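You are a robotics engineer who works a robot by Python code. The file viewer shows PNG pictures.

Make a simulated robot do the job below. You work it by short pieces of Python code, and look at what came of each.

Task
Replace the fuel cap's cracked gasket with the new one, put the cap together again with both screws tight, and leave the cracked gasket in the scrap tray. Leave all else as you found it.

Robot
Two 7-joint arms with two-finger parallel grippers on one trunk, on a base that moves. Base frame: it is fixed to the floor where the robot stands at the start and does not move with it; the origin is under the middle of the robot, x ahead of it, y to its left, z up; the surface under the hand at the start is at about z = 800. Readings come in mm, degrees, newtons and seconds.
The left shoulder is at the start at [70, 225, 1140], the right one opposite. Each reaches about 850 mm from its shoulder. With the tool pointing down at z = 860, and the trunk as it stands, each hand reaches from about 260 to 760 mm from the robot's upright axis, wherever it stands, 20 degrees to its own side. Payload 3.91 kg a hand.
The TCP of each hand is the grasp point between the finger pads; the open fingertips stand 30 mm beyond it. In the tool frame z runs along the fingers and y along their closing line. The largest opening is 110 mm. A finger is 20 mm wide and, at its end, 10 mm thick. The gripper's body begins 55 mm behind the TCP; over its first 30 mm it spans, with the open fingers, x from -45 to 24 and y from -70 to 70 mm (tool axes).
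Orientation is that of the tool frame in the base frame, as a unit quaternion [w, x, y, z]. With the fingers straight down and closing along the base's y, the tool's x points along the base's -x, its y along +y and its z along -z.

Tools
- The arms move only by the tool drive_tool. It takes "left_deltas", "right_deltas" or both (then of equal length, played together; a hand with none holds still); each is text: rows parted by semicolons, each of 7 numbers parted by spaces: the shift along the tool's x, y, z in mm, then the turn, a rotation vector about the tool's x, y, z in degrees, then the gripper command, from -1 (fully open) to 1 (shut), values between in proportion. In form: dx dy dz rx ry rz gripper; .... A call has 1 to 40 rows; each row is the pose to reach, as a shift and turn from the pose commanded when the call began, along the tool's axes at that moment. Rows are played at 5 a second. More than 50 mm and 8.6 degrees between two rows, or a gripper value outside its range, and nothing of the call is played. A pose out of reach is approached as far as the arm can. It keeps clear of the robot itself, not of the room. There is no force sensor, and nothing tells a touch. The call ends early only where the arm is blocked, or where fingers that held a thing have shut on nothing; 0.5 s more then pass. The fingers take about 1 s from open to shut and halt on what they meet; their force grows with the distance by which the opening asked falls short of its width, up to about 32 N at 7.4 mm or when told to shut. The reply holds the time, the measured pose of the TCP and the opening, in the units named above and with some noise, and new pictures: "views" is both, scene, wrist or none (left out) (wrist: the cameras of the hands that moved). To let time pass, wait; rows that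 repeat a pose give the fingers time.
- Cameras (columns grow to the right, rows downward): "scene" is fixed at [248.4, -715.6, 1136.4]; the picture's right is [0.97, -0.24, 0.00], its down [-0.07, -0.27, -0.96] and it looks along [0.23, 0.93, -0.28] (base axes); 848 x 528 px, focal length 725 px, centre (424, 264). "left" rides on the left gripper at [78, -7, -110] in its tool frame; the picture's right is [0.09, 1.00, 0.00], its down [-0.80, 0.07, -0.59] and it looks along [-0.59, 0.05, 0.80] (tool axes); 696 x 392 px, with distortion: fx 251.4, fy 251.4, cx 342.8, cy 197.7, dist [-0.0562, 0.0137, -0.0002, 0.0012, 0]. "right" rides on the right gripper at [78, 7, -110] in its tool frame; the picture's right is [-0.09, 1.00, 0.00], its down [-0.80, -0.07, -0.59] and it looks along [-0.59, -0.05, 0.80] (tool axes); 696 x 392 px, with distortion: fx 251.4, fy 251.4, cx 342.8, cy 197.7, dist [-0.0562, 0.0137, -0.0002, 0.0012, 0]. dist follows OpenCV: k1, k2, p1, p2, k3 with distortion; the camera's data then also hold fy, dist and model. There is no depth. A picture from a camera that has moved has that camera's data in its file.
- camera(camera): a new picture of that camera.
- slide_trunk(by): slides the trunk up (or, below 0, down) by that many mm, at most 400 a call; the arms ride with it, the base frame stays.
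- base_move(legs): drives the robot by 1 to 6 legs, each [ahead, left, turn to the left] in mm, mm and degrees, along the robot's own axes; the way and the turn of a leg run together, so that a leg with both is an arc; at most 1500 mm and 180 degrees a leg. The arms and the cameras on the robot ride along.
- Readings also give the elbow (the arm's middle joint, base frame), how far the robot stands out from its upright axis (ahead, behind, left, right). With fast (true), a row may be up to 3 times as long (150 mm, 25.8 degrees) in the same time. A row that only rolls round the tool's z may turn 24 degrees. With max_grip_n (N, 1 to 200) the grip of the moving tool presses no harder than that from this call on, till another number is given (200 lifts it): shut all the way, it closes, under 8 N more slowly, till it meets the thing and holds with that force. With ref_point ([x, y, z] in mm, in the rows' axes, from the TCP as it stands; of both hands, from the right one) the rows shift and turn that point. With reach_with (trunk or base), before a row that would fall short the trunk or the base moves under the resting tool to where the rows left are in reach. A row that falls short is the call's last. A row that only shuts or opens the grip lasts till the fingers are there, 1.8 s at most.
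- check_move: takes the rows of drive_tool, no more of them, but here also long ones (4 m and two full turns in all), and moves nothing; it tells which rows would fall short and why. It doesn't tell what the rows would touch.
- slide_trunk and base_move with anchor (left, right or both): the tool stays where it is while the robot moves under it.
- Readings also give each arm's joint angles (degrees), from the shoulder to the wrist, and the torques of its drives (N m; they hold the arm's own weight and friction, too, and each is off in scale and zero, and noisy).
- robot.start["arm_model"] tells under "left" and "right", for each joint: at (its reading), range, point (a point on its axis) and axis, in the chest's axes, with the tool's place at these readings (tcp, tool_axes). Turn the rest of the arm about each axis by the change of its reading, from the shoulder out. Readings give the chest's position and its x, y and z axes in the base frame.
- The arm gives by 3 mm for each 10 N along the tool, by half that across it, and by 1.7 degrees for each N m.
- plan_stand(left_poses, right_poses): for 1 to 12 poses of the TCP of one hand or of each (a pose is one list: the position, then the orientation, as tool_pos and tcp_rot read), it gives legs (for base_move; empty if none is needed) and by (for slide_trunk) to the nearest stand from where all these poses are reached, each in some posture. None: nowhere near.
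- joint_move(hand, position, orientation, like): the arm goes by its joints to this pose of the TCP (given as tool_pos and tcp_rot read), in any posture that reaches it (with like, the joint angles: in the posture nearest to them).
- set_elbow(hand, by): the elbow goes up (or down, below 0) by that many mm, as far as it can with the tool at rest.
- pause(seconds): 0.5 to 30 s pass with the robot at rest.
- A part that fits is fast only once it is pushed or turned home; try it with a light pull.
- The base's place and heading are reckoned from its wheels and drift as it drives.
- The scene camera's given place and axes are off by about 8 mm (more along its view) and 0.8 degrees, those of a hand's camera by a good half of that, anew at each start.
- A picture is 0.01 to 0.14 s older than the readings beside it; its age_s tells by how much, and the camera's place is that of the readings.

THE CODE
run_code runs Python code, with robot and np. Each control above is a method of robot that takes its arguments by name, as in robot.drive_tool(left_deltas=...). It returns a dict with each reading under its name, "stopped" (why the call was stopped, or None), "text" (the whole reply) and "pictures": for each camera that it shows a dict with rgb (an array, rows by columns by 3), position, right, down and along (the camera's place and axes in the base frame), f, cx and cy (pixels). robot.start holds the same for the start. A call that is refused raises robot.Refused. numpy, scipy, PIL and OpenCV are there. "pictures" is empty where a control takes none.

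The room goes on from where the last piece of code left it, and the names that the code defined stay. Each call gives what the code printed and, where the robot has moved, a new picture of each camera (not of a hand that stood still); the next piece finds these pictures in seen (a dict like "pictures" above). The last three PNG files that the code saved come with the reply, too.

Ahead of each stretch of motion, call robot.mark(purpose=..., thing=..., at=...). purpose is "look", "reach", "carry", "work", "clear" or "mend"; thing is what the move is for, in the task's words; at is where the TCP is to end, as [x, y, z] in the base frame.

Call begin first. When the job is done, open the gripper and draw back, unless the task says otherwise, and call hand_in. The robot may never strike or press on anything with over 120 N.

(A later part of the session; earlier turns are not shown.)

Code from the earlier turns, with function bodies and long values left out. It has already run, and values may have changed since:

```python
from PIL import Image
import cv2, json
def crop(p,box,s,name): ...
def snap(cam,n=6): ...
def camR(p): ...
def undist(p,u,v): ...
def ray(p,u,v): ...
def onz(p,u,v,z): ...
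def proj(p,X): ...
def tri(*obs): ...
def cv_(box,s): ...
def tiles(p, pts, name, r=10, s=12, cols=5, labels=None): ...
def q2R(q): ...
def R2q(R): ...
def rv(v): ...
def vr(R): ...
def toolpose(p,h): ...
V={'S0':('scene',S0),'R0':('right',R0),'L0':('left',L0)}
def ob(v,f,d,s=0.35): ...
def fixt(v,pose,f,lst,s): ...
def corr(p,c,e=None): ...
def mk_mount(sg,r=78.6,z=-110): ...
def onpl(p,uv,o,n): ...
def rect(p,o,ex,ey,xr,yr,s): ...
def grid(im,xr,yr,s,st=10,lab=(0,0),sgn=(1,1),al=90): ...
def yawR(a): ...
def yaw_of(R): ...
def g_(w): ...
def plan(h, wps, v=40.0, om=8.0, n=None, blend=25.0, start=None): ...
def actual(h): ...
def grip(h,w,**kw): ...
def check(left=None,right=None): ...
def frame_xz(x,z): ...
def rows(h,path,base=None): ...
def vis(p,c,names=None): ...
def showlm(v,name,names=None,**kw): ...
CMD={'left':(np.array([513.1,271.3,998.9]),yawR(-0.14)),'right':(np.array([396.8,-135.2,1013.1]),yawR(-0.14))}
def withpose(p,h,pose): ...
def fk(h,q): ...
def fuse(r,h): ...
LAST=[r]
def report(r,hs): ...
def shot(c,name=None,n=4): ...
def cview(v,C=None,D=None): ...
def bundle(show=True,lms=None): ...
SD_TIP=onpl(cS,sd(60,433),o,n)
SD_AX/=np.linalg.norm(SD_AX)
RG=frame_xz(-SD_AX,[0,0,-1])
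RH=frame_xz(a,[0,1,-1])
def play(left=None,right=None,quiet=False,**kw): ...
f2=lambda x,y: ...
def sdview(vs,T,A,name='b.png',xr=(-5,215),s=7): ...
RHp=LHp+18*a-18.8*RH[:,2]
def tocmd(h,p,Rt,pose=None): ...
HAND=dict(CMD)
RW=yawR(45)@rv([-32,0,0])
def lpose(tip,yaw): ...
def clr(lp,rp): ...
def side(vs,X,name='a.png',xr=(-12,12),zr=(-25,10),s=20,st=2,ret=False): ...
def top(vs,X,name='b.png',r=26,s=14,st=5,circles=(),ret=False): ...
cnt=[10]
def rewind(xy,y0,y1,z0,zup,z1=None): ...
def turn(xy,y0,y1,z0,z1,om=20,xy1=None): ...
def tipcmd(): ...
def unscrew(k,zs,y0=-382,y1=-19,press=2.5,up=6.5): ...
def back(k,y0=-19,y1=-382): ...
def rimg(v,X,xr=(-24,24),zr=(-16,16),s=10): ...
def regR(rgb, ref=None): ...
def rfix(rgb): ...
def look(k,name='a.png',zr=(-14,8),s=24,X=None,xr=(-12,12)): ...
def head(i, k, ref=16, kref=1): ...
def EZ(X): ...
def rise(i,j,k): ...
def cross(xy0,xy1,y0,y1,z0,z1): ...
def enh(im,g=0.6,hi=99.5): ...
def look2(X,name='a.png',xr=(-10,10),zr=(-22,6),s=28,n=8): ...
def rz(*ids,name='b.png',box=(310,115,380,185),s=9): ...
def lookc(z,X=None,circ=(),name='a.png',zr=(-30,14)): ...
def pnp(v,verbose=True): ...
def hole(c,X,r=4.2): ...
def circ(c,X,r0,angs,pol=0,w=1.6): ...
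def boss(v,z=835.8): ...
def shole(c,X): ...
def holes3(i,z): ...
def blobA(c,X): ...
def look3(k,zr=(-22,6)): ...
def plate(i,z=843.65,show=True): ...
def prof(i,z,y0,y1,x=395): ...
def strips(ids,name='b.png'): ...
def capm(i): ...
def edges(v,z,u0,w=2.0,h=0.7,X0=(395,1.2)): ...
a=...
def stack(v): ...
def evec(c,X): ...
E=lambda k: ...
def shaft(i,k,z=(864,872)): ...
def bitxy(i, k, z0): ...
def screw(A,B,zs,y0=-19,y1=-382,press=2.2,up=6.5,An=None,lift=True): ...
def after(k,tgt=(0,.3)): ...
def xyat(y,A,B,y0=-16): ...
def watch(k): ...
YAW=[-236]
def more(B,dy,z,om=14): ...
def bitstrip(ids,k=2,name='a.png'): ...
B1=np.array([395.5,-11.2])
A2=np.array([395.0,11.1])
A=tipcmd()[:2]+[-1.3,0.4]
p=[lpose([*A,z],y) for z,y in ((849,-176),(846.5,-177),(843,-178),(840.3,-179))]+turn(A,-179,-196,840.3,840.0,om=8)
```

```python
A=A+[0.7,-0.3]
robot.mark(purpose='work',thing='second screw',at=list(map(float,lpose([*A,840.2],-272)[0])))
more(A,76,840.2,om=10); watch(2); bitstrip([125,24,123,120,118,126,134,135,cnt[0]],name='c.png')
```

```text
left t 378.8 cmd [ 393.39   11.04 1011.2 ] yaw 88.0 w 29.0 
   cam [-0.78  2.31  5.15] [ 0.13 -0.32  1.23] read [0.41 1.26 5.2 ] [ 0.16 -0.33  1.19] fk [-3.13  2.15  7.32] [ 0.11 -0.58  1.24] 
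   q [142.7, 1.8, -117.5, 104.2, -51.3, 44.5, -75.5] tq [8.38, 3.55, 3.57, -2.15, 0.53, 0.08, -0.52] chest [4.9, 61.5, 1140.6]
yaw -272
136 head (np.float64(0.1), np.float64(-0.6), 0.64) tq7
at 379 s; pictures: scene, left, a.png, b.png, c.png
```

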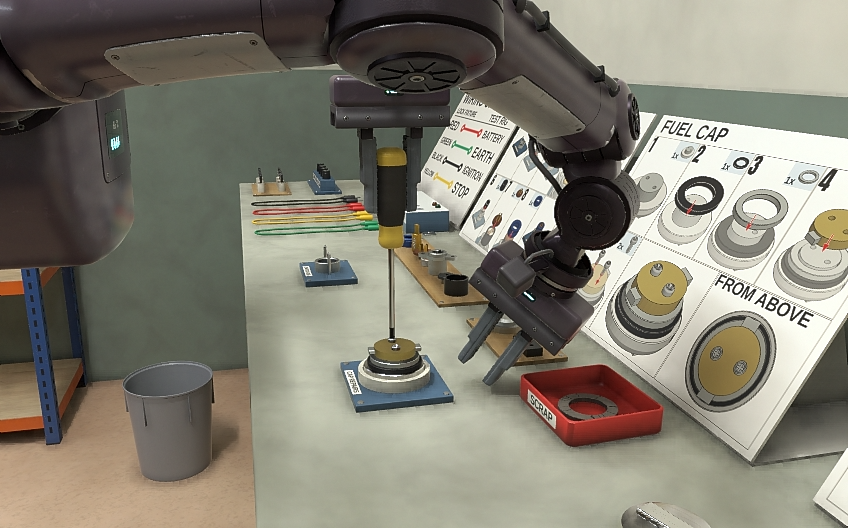

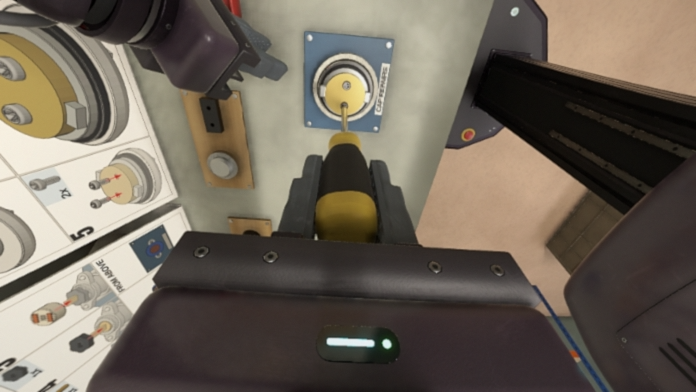

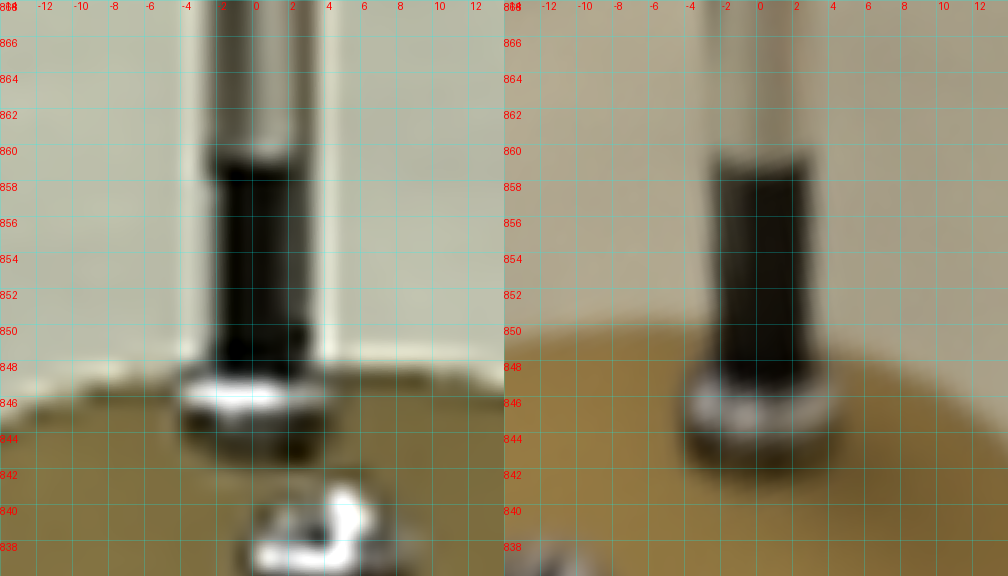

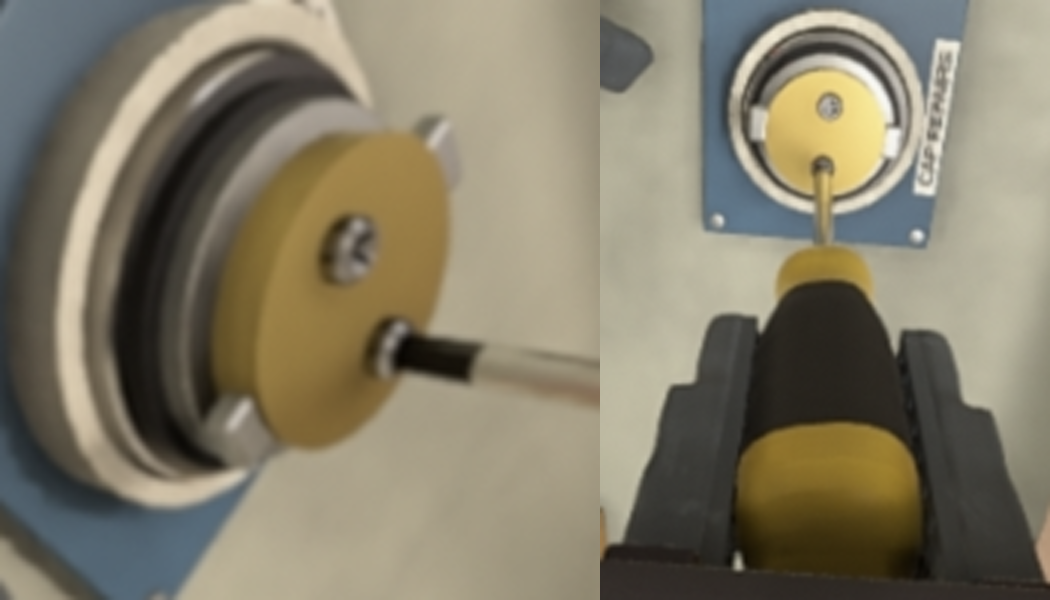

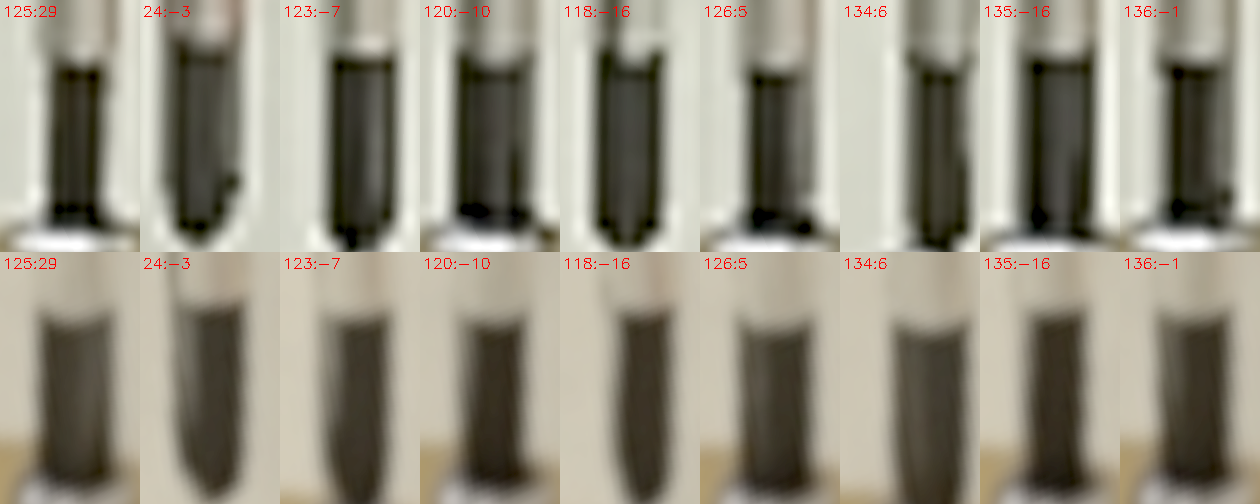

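```python
more(A,8,840.1,om=6); watch(2)
robot.mark(purpose='clear',thing='screwdriver out of the second screw',at=list(map(float,lpose([*A,862],-277)[0])))
play(left=[lpose([*A,841.7],-278),lpose([*A,846],-277),lpose([*A,853],-277),lpose([*A,862],-277)]); YAW[0]=-277
look(2,name=None); i=cnt[0]
Image.fromarray(np.hstack([cv2.resize(V['R%d'%j][1]['rgb'][0:135,385:510],None,fx=5,fy=5,interpolation=cv2.INTER_CUBIC) for j in (9,i)])).save('b.png')
Image.fromarray(np.hstack([cv2.resize(V['S%d'%j][1]['rgb'][325:392,355:435],None,fx=8,fy=8,interpolation=cv2.INTER_CUBIC) for j in (9,i)])).save('a.png')
print(HAND); print(RHp,RH,RG,SD_TIP,SD_AX,a)
for k in ['S0','S1','S2','S3','S4','S5','S6','S7','S8']:
    ps=V[k][1].get('poses'); print(k,ps and {h:np.round(ps[h][0],1) for h in ps})
print([k for k in V if k[0] in 'LR'][:24])
```

```text
left t 379.8 cmd [ 393.38   11.18 1011.1 ] yaw 80.0 w 29.0 
   cam [-0.03  2.5   4.07] [-0.05 -0.34  1.57] read [0.52 1.02 5.3 ] [-0.03 -0.32  1.56] fk [-3.19  2.11  7.02] [ 0.17 -0.51  1.57] 
   q [143.6, 1.3, -118.5, 104.3, -49.6, 45.1, -82.4] tq [7.94, 3.56, 3.59, -2.01, 0.4, 0.23, -0.56] chest [4.7, 61.9, 1140.5]
yaw -280
137 head (np.float64(0.2), np.float64(-0.5), 0.64) tq7 
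left t 381.0 cmd [ 393.38   11.12 1033.  ] yaw 83.0 w 29.0 
   cam [-1.31  0.51  0.92] [0.09 0.19 0.15] read [-0.58  0.68  0.4 ] [0.01 0.16 0.11] fk [-5.34  1.17  1.7 ] [0.15 0.06 0.07] 
   q [145.0, 1.9, -117.4, 103.5, -51.0, 47.8, -81.8] tq [9.87, 5.97, 4.07, -4.93, -0.35, -0.13, 0.2] chest [5.4, 61.4, 1140.5]
{'left': (array([ 439.6 ,   27.52, 1032.48]), array([[ 1.  ,  0.  ,  0.02],
       [ 0.01, -0.72, -0.7 ],
       [ 0.01,  0.7 , -0.71]])), 'right': (array([ 440.  ,    3.98, 1030.57]), array([[ 0.  , -1.  ,  0.  ],
       [-0.71, -0.  ,  0.71],
       [-0.71, -0.  , -0.71]]))}
[ 440.      3.98 1030.57] [[ 0.   -1.    0.  ]
 [-0.71  0.    0.71]
 [-0.71 -0.   -0.71]] [[-1.    0.01  0.06]
 [ 0.01  1.   -0.  ]
 [-0.06  0.   -1.  ]] [ 279.52 -217.55  803.82] [ 1.   -0.01  0.06] -20.05
S0 None
S1 None
S2 {'left': array([513.4, 268.8, 999.4]), 'right': array([ 393.3, -219. ,  871.9])}
S3 {'left': array([513.4, 268.7, 999.5]), 'right': array([ 397.1, -220.1,  831.1])}
S4 {'left': array([ 495.7,  216.1, 1044.2]), 'right': array([ 413.8, -149.6,  941.5])}
S5 {'left': array([ 495.8,  216.1, 1044.1]), 'right': array([ 453.8, -194.9,  855.3])}
S6 {'left': array([ 437.6,   90.3, 1091.6]), 'right': array([ 438.4,    4.1, 1031.2])}
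S7 {'left': array([ 438.7,   28.7, 1031.6]), 'right': array([ 438.4,    3.8, 1031.2])}
S8 {'left': array([ 437.5,   29.1, 1032.5]), 'right': array([ 438.9,  -47.5, 1079.7])}
['R0', 'L0', 'R1', 'L1', 'R2', 'R3', 'R4', 'L4', 'R5', 'R6', 'L6', 'R7', 'L7', 'R8', 'L8', 'R9', 'L9', 'R11', 'R12', 'R13', 'R14', 'R15', 'R16', 'R17']
at 381 s; pictures: scene, left, b.png, a.png
```

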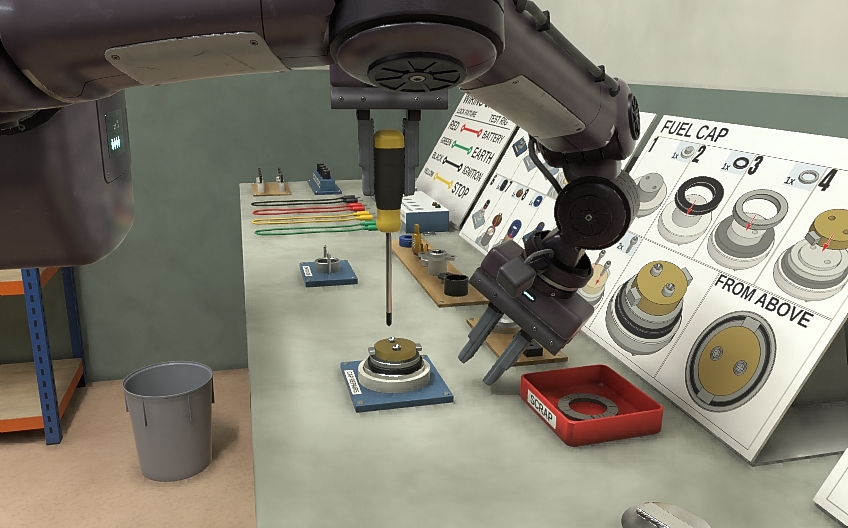

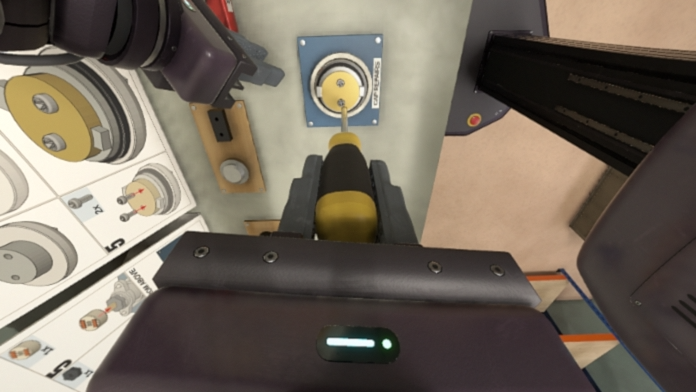

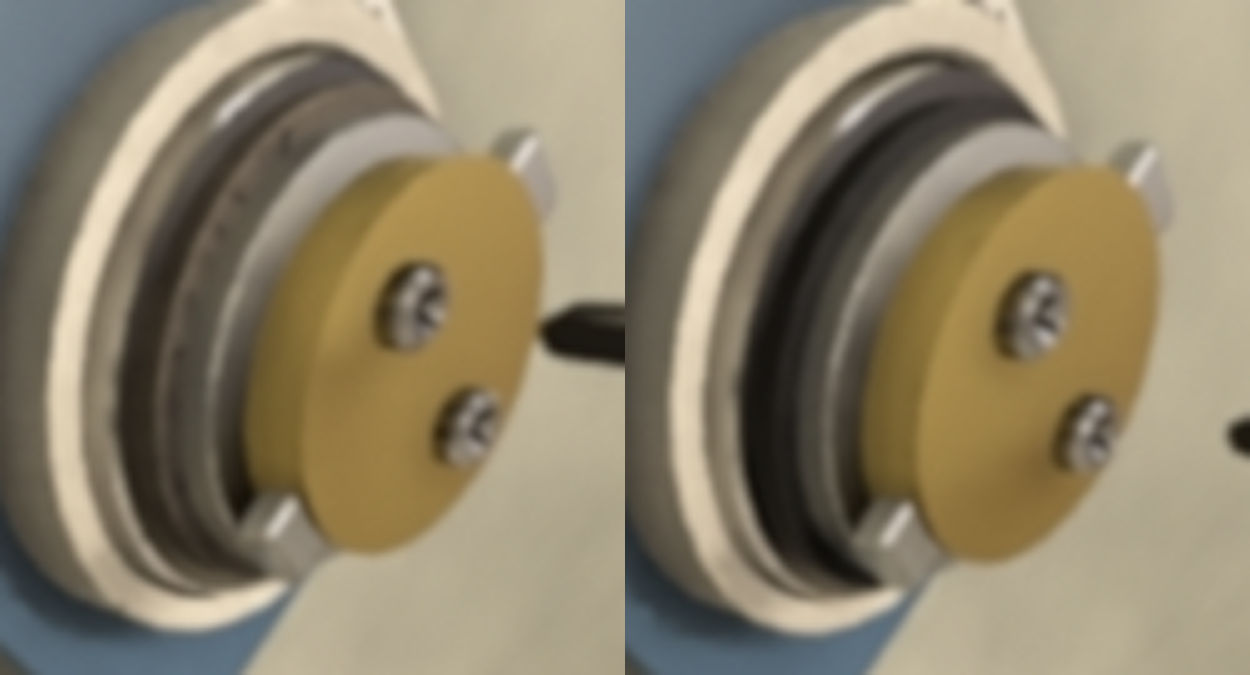

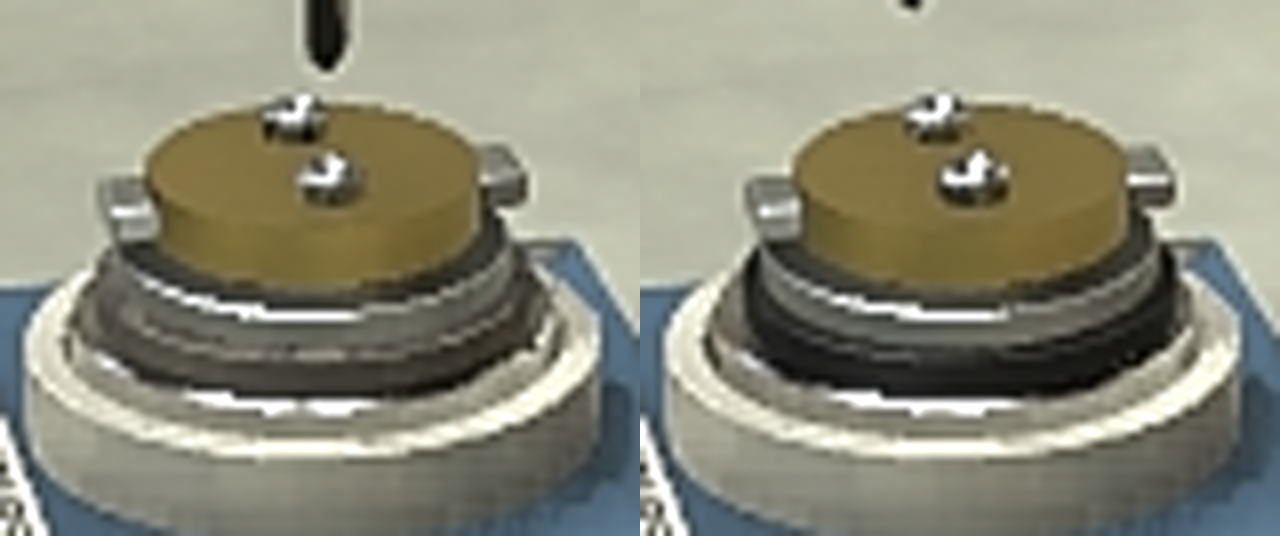

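```python
from scipy.spatial import cKDTree
def boxpts(x,y,z,s=6):
    g=[np.linspace(a_,b_,max(2,int((b_-a_)/s)+1)) for a_,b_ in (x,y,z)]; P_=np.stack(np.meshgrid(*g,indexing='ij'),-1)
    m=np.zeros(P_.shape[:3],bool); m[[0,-1]]=1; m[:,[0,-1]]=1; m[:,:,[0,-1]]=1; return P_[m]
def cyl(r,z,s=8): return np.array([[r*np.cos(t),r*np.sin(t),zz] for zz in np.arange(z[0],z[1]+1,s) for t in np.linspace(0,2*np.pi,max(6,int(r*6.3/s)),endpoint=False)])
def handpts(w):
    return np.vstack([boxpts((-10,10),(w/2,w/2+16),(-55,30)),boxpts((-10,10),(-w/2-16,-w/2),(-55,30)),boxpts((-45,30),(-72,72),(-100,-55),8),boxpts((30,98),(-24,24),(-150,-92),8),cyl(52,(-300,-100),10)])
SDP=np.vstack([cyl(3,(71,171),4),cyl(16,(-33,71),6)])
def clear_(pl,pr):
    N=max(len(pl),len(pr)); out=[]
    for k in range(N):
        l=pl[min(k,len(pl)-1)]; r_=pr[min(k,len(pr)-1)]
        R_=handpts(r_[2])@r_[1].T+r_[0]; T_=cKDTree(R_); S_=SDP@l[1].T+l[0]
        out.append((round(T_.query(handpts(30)@l[1].T+l[0])[0].min()),round(T_.query(S_)[0].min()),round(S_[:,2].min()),round(R_[:,2].min())))
    return out
HL=HAND['left']; PRE=RHp-70*RH[:,2]
def slerp(Ra,Rb,f): return Ra@rv(f*vr(Ra.T@Rb))
pr=plan('right',[([505,-95,925],slerp(RW,RH,.15),35),([490,-125,1075],slerp(RW,RH,.65),55),(RHp-100*RH[:,2],RH,55),(PRE,RH,55)],v=24,om=7,blend=40)
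pl=plan('left',[(HL[0],HL[1],0)],v=30,om=7.5)
print(len(pl),len(pr))
for dl in (0,2,4):
    print(dl,clear_([(*CMD['left'],0)]*dl+pl,pr))
print(np.round([x[0] for x in pr]))
```

```text
16 18
0 [(71, 63, 862, 810), (71, 67, 862, 826), (71, 75, 863, 842), (74, 83, 865, 859), (81, 88, 867, 877), (73, 87, 869, 897), (68, 78, 872, 917), (67, 73, 876, 939), (78, 74, 880, 961), (78, 77, 884, 983), (75, 84, 888, 1005), (73, 88, 893, 1024), (70, 87, 898, 1040), (66, 82, 902, 1052), (60, 76, 907, 1063), (53, 69, 908, 1068), (36, 52, 908, 1057), (30, 46, 908, 1052)]
2 [(72, 64, 862, 810), (72, 69, 862, 826), (72, 78, 862, 842), (75, 87, 862, 859), (74, 93, 863, 877), (76, 91, 865, 897), (56, 85, 867, 917), (55, 81, 869, 939), (54, 81, 872, 961), (64, 84, 876, 983), (85, 89, 880, 1005), (81, 91, 884, 1024), (74, 89, 888, 1040), (66, 83, 893, 1052), (59, 75, 898, 1063), (52, 67, 902, 1068), (35, 51, 907, 1057), (30, 46, 908, 1052)]
4 [(72, 64, 862, 810), (72, 69, 862, 826), (72, 79, 862, 842), (76, 89, 862, 859), (70, 96, 862, 877), (65, 95, 862, 897), (64, 90, 863, 917), (43, 88, 865, 939), (42, 87, 867, 961), (43, 89, 869, 983), (54, 93, 872, 1005), (74, 93, 876, 1024), (80, 89, 880, 1040), (65, 82, 884, 1052), (56, 73, 888, 1063), (48, 64, 893, 1068), (33, 48, 898, 1057), (27, 43, 902, 1052), (29, 45, 907, 1052), (30, 46, 908, 1052)]
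[[ 491.  -39.  850.]
 [ 494.  -51.  867.]
 [ 497.  -65.  884.]
 [ 501.  -77.  902.]
 [ 502.  -88.  921.]
 [ 503.  -96.  941.]
 [ 501. -102.  962.]
 [ 499. -107.  983.]
 [ 497. -111. 1005.]
 [ 495. -115. 1027.]
 [ 492. -119. 1048.]
 [ 487. -117. 1065.]
 [ 478. -110. 1078.]
 [ 466.  -97. 1088.]
 [ 452.  -81. 1095.]
 [ 442.  -65. 1097.]
 [ 440.  -50. 1085.]
 [ 440.  -46. 1080.]]
at 381 s; pictures: none, as the robot has not moved
```

```python
N=len(pr); r=check(left=pl+[pl[-1]]*(N-len(pl)),right=pr)
assert 'every row' in r['text']
robot.mark(purpose='carry',thing='screwdriver, to hand it to the right hand',at=list(map(float,HL[0])))
play(left=pl,right=pr,max_grip_n=200)
cnt[0]+=1; i=cnt[0]; shot('right','R%d'%i); shot('scene','S%d'%i); shot('left','L%d'%i); print(i)
Image.fromarray(np.vstack([np.hstack([V[c+str(j)][1]['rgb'] for j in (8,i)]) for c in 'RL'])).save('a.png')
Image.fromarray(np.hstack([cv2.resize(V['S%d'%j][1]['rgb'][0:330,330:560],None,fx=2.5,fy=2.5,interpolation=cv2.INTER_CUBIC) for j in (8,i)])).save('b.png')
```

```text
every row is in reach
left t 385.0 cmd [ 439.6    27.52 1032.48] yaw -179.2 w 29.0 
   cam [-2.65  2.04  0.32] [-0.24 -0.09  0.05] read [-1.    0.28  0.32] [-0.06 -0.17  0.07] fk [-4.68  2.43  2.84] [-0.05 -0.28  0.08] 
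   q [111.6, 42.5, -99.5, 115.3, -41.1, 23.0, -0.9] tq [13.12, -1.03, 8.77, -1.25, 1.29, -0.08, 0.09] chest [4.6, 61.8, 1140.3]
right t 385.0 cmd [ 440.    -45.52 1080.06] yaw 90.0 w 54.4 
   cam [ 0.3  -0.86 -0.11] [-0.01  0.01 -0.15] read [0.1  0.02 1.34] [ 0.   -0.01 -0.18] fk [-5.06  0.75  2.99] [ 0.02 -0.29 -0.12] 
   q [120.1, 63.2, -100.1, 116.1, -53.4, 41.3, 74.7] tq [10.25, -4.54, 9.1, -0.84, 1.35, 0.14, 0.01] chest [4.6, 61.8, 1140.3]
139
at 385 s; pictures: scene, right, left, a.png, b.png
```

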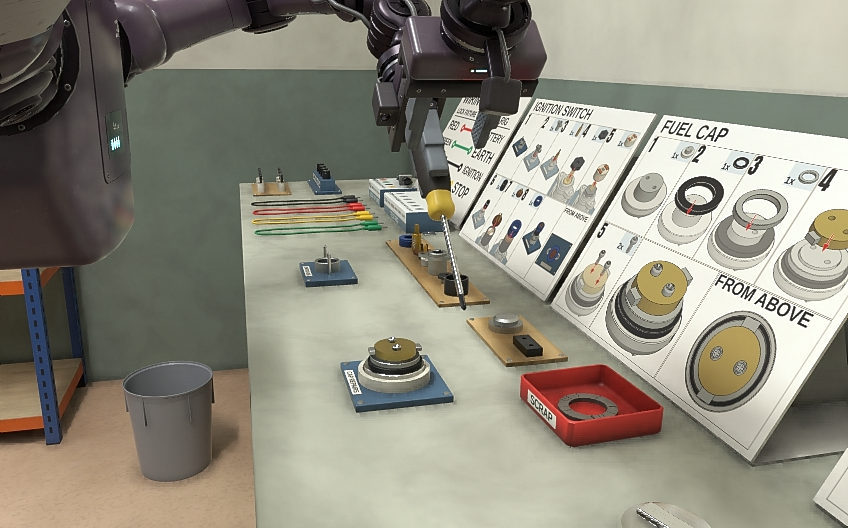

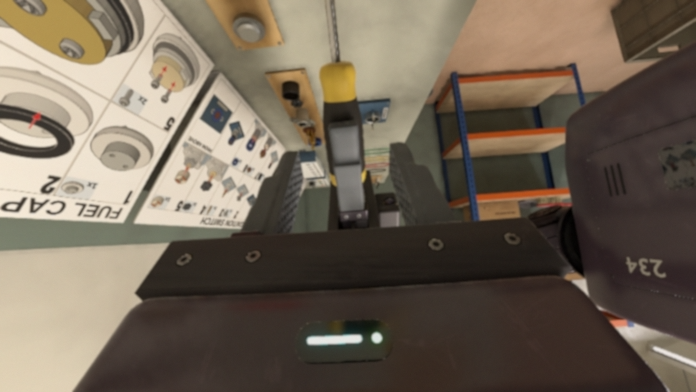

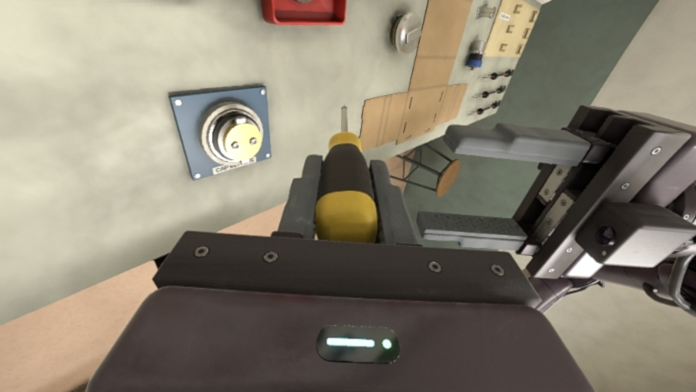

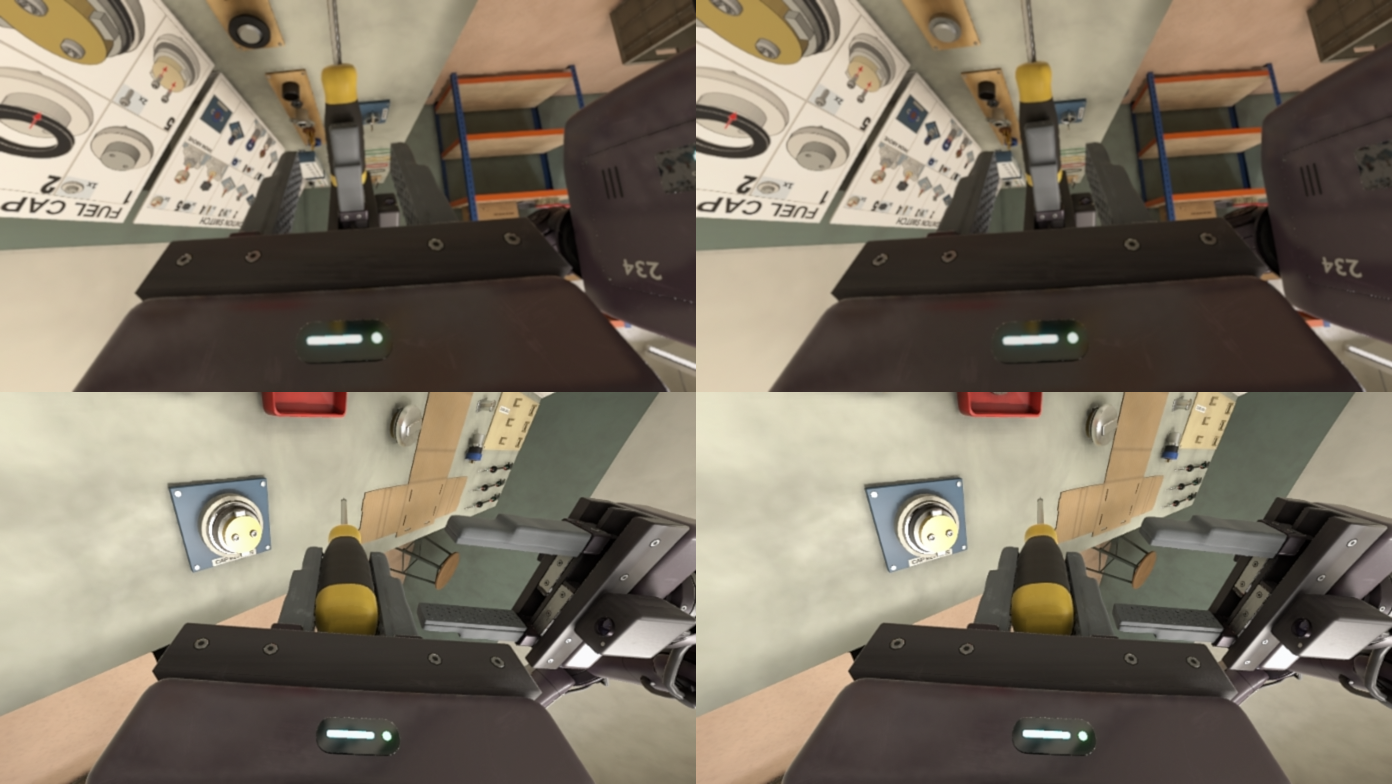

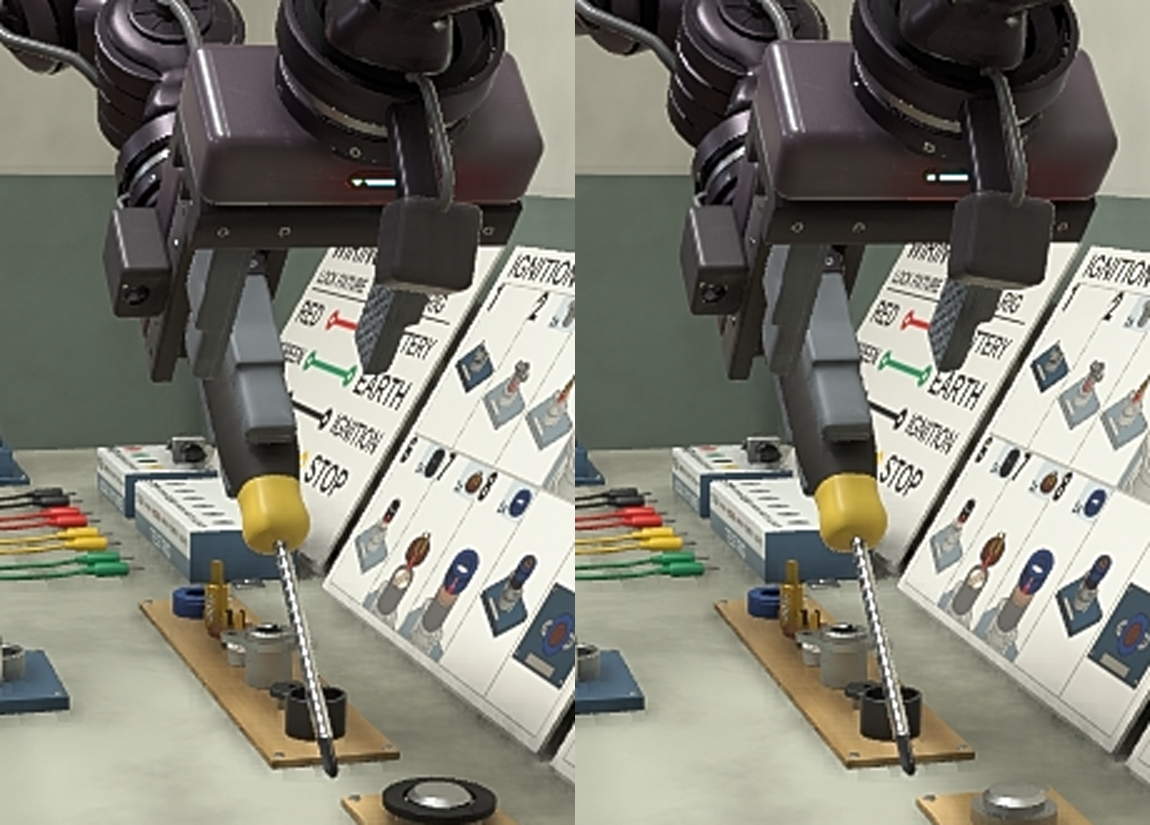

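```python
robot.mark(purpose='reach',thing='screwdriver handle',at=list(map(float,RHp)))
play(right=plan('right',[(RHp,RH,48)],v=16))
grip('right',0,max_grip_n=200)
cnt[0]+=1; i=cnt[0]; shot('right','R%d'%i); shot('scene','S%d'%i); shot('left','L%d'%i); print(i,LAST[0]['left_width'])
Image.fromarray(np.vstack([np.hstack([V[c+str(j)][1]['rgb'] for j in (7,i)]) for c in 'RL'])).save('a.png')
Image.fromarray(np.hstack([cv2.resize(V['S%d'%j][1]['rgb'][0:330,330:560],None,fx=2.5,fy=2.5,interpolation=cv2.INTER_CUBIC) for j in (7,i)])).save('b.png')
```

```text
right t 386.6 cmd [ 440.      3.98 1030.57] yaw 90.0 w 48.1 
   cam [ 0.5   0.14 -1.03] [-0.02  0.12 -0.17] read [-1.   -0.68  0.23] [-0.1   0.18 -0.01] fk [-4.9   1.03  1.18] [-0.01 -0.07 -0.04] 
   q [113.9, 57.1, -102.8, 118.2, -44.8, 31.8, 78.6] tq [11.05, -2.77, 9.0, -0.09, 1.47, 0.11, 0.01] chest [5.1, 62.1, 1140.1]
right t 387.8 cmd [ 440.      3.98 1030.57] yaw 90.0 w 32.7 
   cam [ 1.03 -0.25 -1.44] [ 0.01 -0.12 -0.19] read [ 0.3   0.42 -0.57] [ 0.   -0.07 -0.03] fk [-4.42  0.67  0.9 ] [ 0.09 -0.3   0.03] 
   q [113.8, 57.2, -102.8, 118.2, -44.7, 31.7, 78.3] tq [10.62, -2.71, 8.57, -0.12, 1.17, 0.24, -0.03] chest [5.1, 62.0, 1140.1]
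140 29.0
at 388 s; pictures: scene, right, a.png, b.png
```

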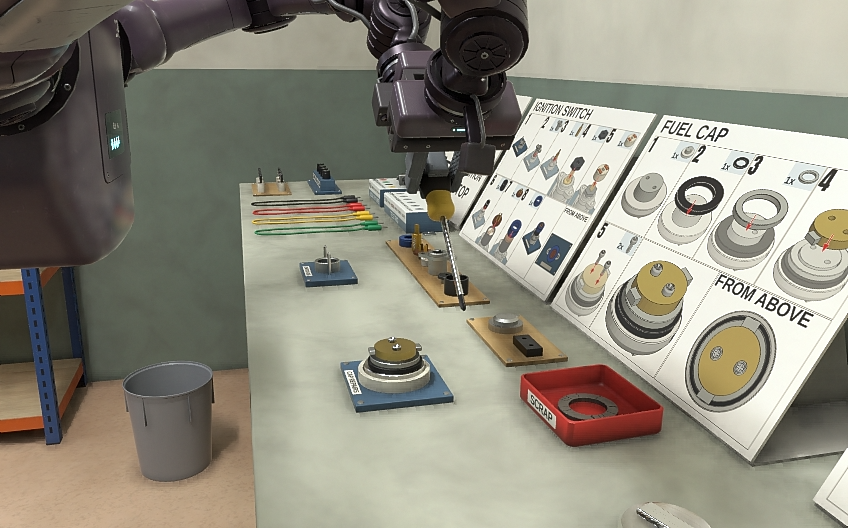

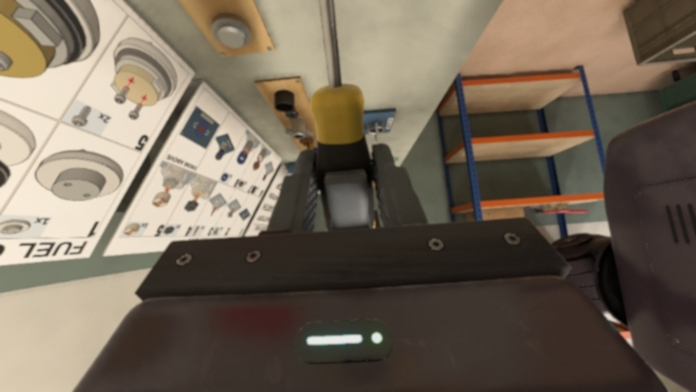

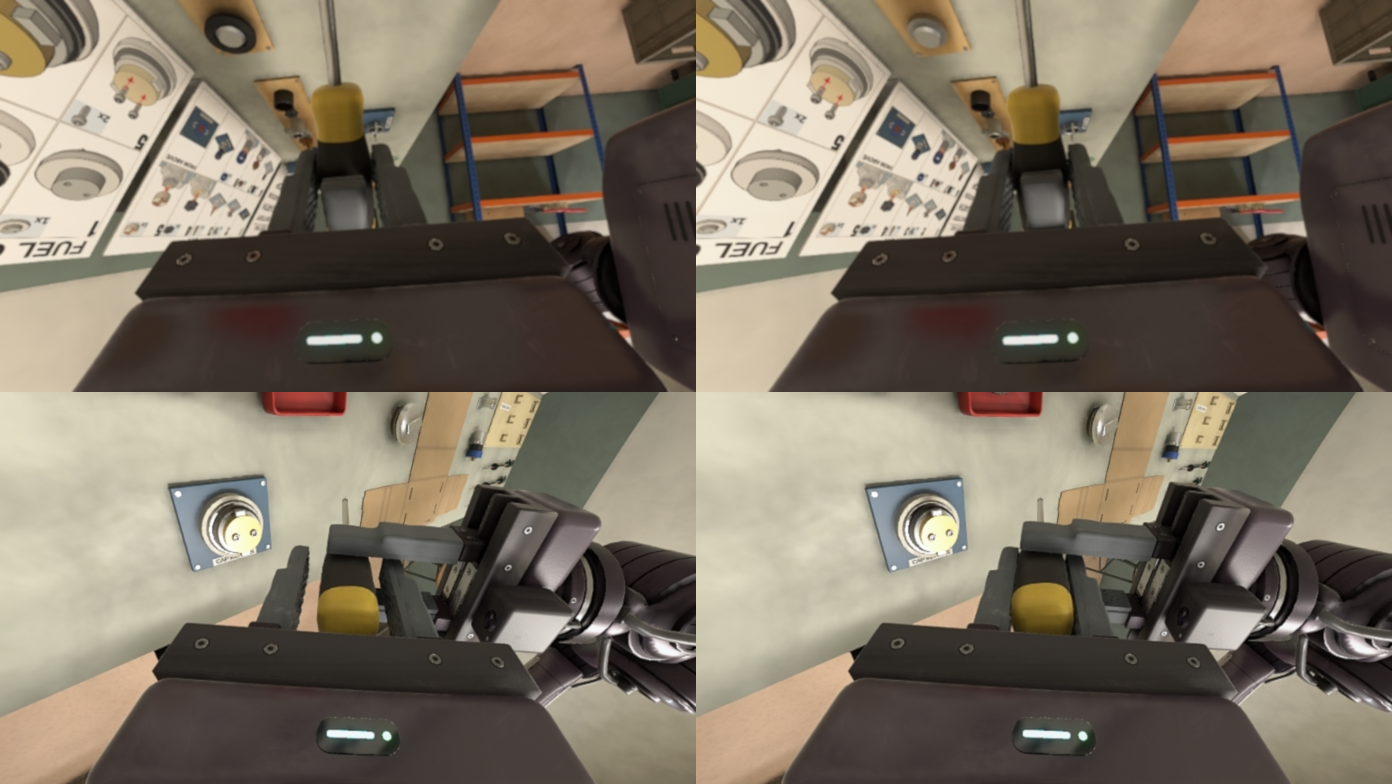

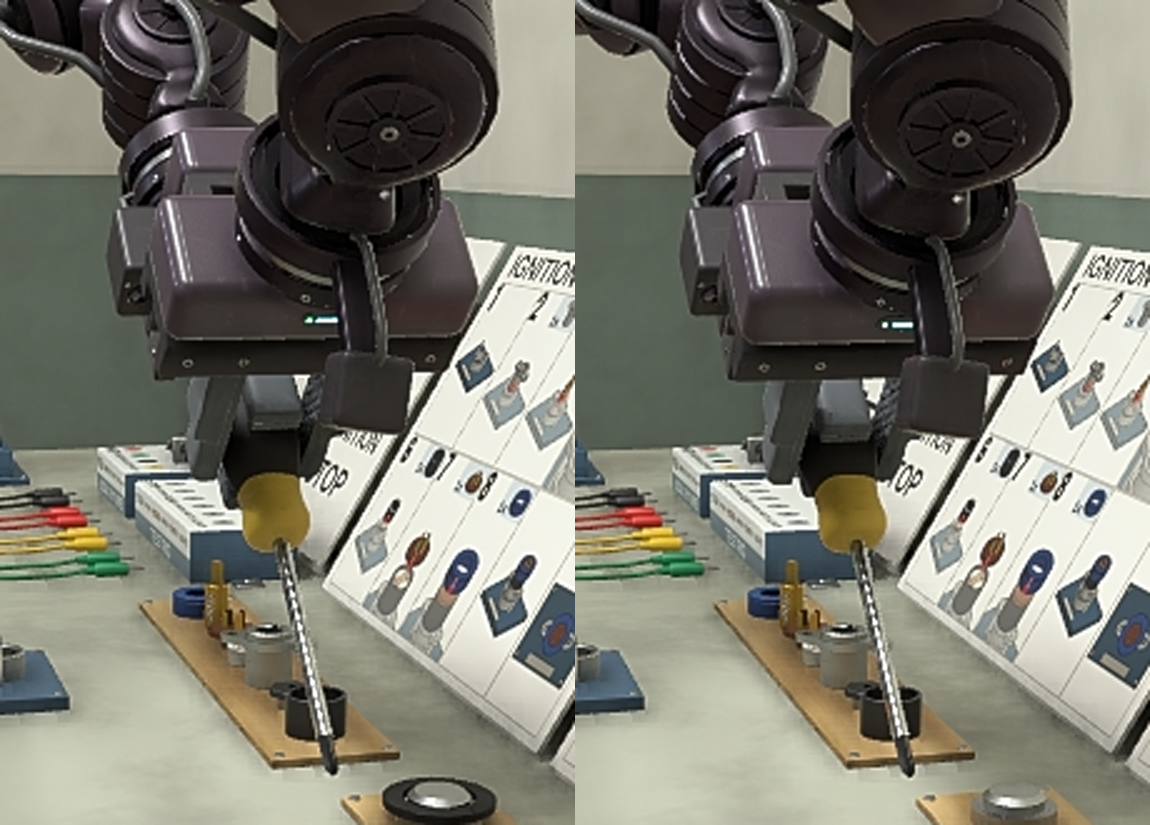

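```python
LB=HL[0]-85*HL[1][:,2]
robot.mark(purpose='clear',thing='screwdriver (left hand lets go)',at=list(map(float,LB)))
p=[(HL[0],HL[1],50)]; p+=plan('left',[(LB,HL[1],50)],v=18,start=p[0])
play(left=p)
cnt[0]+=1; i=cnt[0]; shot('right','R%d'%i); shot('scene','S%d'%i); shot('left','L%d'%i); print(i,LAST[0]['right_width'])
Image.fromarray(np.vstack([np.hstack([V[c+str(j)][1]['rgb'] for j in (6,i)]) for c in 'RL'])).save('a.png')
t,R=cview('R%d'%i)['pose']; T_=t+R@[150,0,18.8]
sdview(['S%d'%i,'R%d'%i,'L%d'%i],T_,-R[:,0],s=5)
Image.fromarray(V['S1'][1]['rgb']).save('c.png')
print(robot.start['left_tool_pos'],robot.start['left_tcp_rot'],robot.start['right_tool_pos'],robot.start['right_tcp_rot'])
```

```text
left t 390.9 cmd [ 438.02   86.93 1093.26] yaw -179.2 w 49.8 
   cam [-1.51  1.24  0.17] [-0.1   0.09  0.11] read [-0.82  1.57 -0.06] [-0.06  0.04 -0.02] fk [-4.34  2.12  1.77] [-0.06 -0.12 -0.02] 
   q [119.6, 51.8, -97.7, 116.1, -47.1, 34.6, -2.5] tq [11.44, -2.11, 7.75, -2.0, 1.04, -0.03, 0.22] chest [5.0, 62.3, 1140.1]
141 32.7
S141 [ 0.95 -0.22  0.22]
R141 [ 1.   -0.02  0.02]
L141 [-0.04  0.71 -0.71]
[513.0, 208.9, 998.5] [0.0, -0.001, 1.0, 0.0] [397.2, -197.3, 1013.4] [-0.002, 0.0, 1.0, 0.001]
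at 391 s; pictures: scene, left, a.png, b.png, c.png
```

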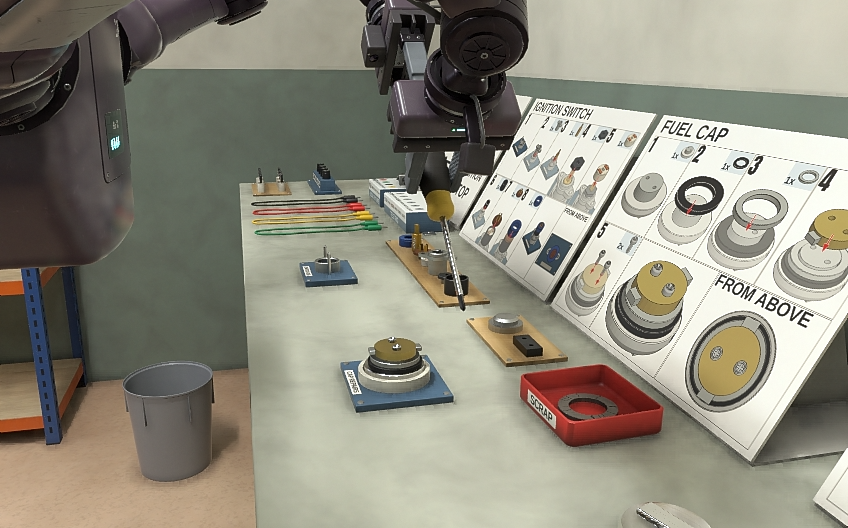

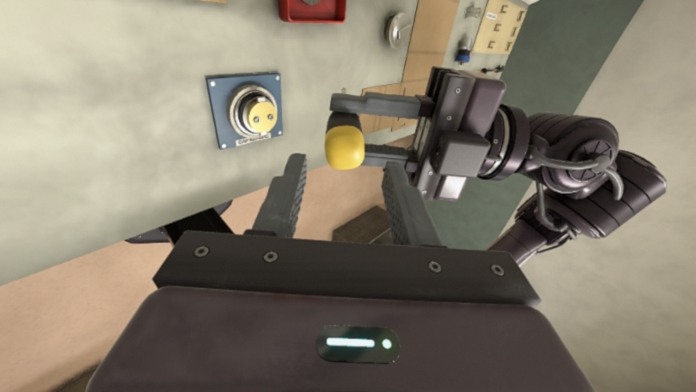

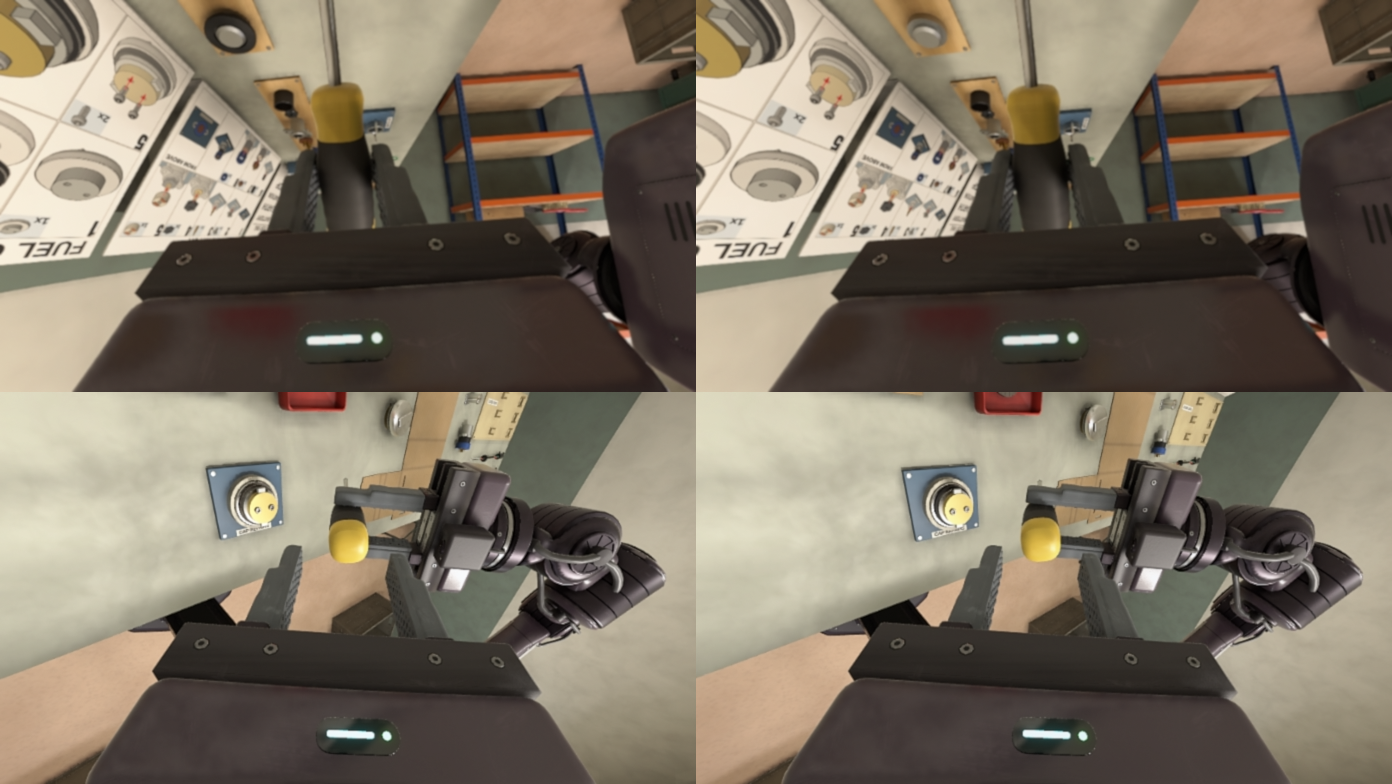

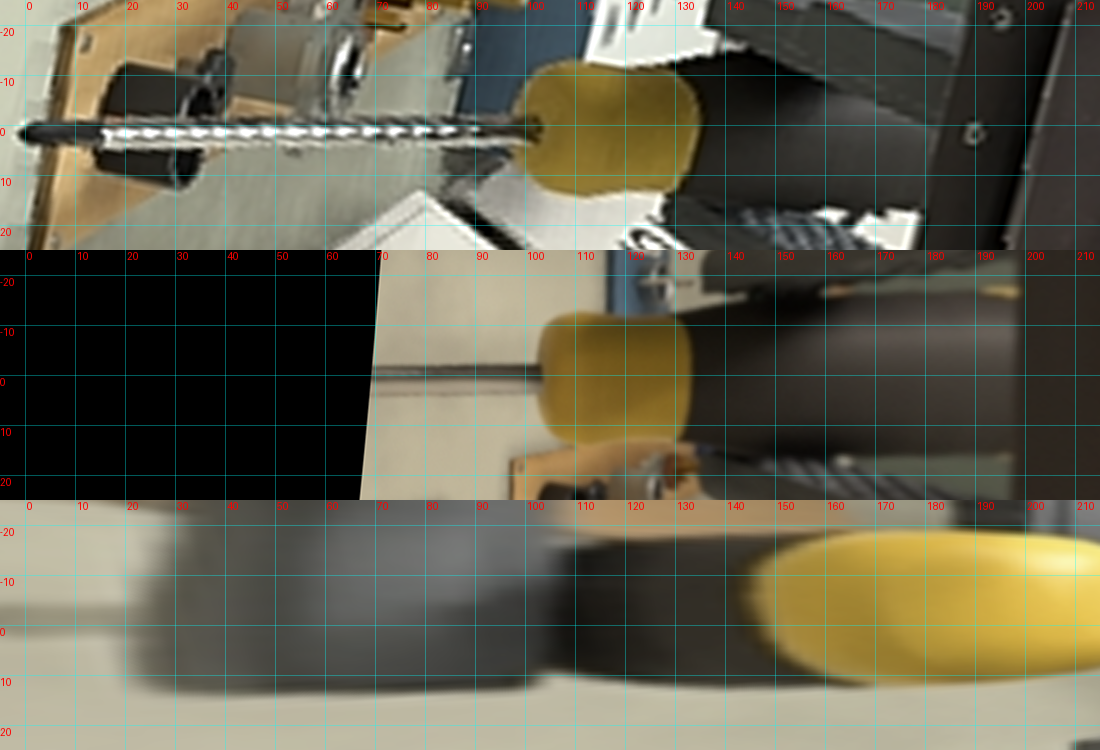

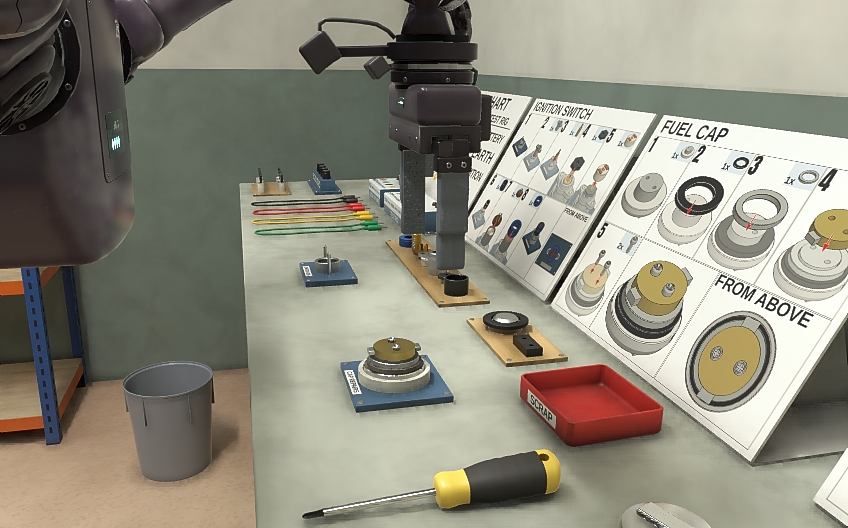

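```python
PD=SD_TIP+151*SD_AX-20.5*RG[:,2]; print(PD)
pr=plan('right',[(RHp+[0,-40,-15],slerp(RH,RG,.15),0),(PD+[0,8,60],RG,0),(PD+[0,0,6],RG,0)],v=24,om=7,blend=25)
print(len(pr),np.round([x[0]+x[1]@[151,0,20.5] for x in pr]))
r=check(right=pr); assert 'every row' in r['text']
robot.mark(purpose='carry',thing='screwdriver back to its place',at=list(map(float,PD)))
play(right=pr)
cnt[0]+=1; i=cnt[0]; shot('right','R%d'%i); shot('scene','S%d'%i)
sdview(['S1','S%d'%i,'R2','R%d'%i],SD_TIP,SD_AX,s=5)
```

```text
[ 429.09 -218.96  832.94]
19 [[ 436.  -95.  908.]
 [ 423. -115.  906.]
 [ 408. -133.  903.]
 [ 393. -148.  899.]
 [ 379. -161.  896.]
 [ 365. -172.  892.]
 [ 351. -181.  889.]
 [ 338. -189.  886.]
 [ 326. -195.  884.]
 [ 316. -200.  881.]
 [ 306. -204.  879.]
 [ 298. -206.  876.]
 [ 291. -208.  873.]
 [ 285. -209.  870.]
 [ 282. -210.  866.]
 [ 280. -211.  856.]
 [ 280. -213.  837.]
 [ 280. -217.  817.]
 [ 280. -218.  810.]]
every row is in reach
right t 395.1 cmd [ 429.09 -218.96  838.94] yaw -0.5 w 32.7 
   cam [-1.33 -1.46 -0.56] [-0.08 -0.14  0.05] read [-1.69 -0.54 -0.04] [ 0.02 -0.15 -0.03] fk [-4.49  0.11  1.73] [-0.05 -0.33  0.05] 
   q [110.2, 61.5, -121.8, 115.8, -71.3, -0.3, 142.4] tq [10.47, -3.09, 8.3, 1.53, 0.24, -0.08, -0.04] chest [4.8, 61.9, 1140.6]
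S1 [ 0.04 -0.57 -0.82]
S142 [ 0.04 -0.57 -0.82]
R2 [-0.01 -1.    0.02]
R142 [-0.01 -1.    0.02]
at 395 s; pictures: scene, right, b.png
```

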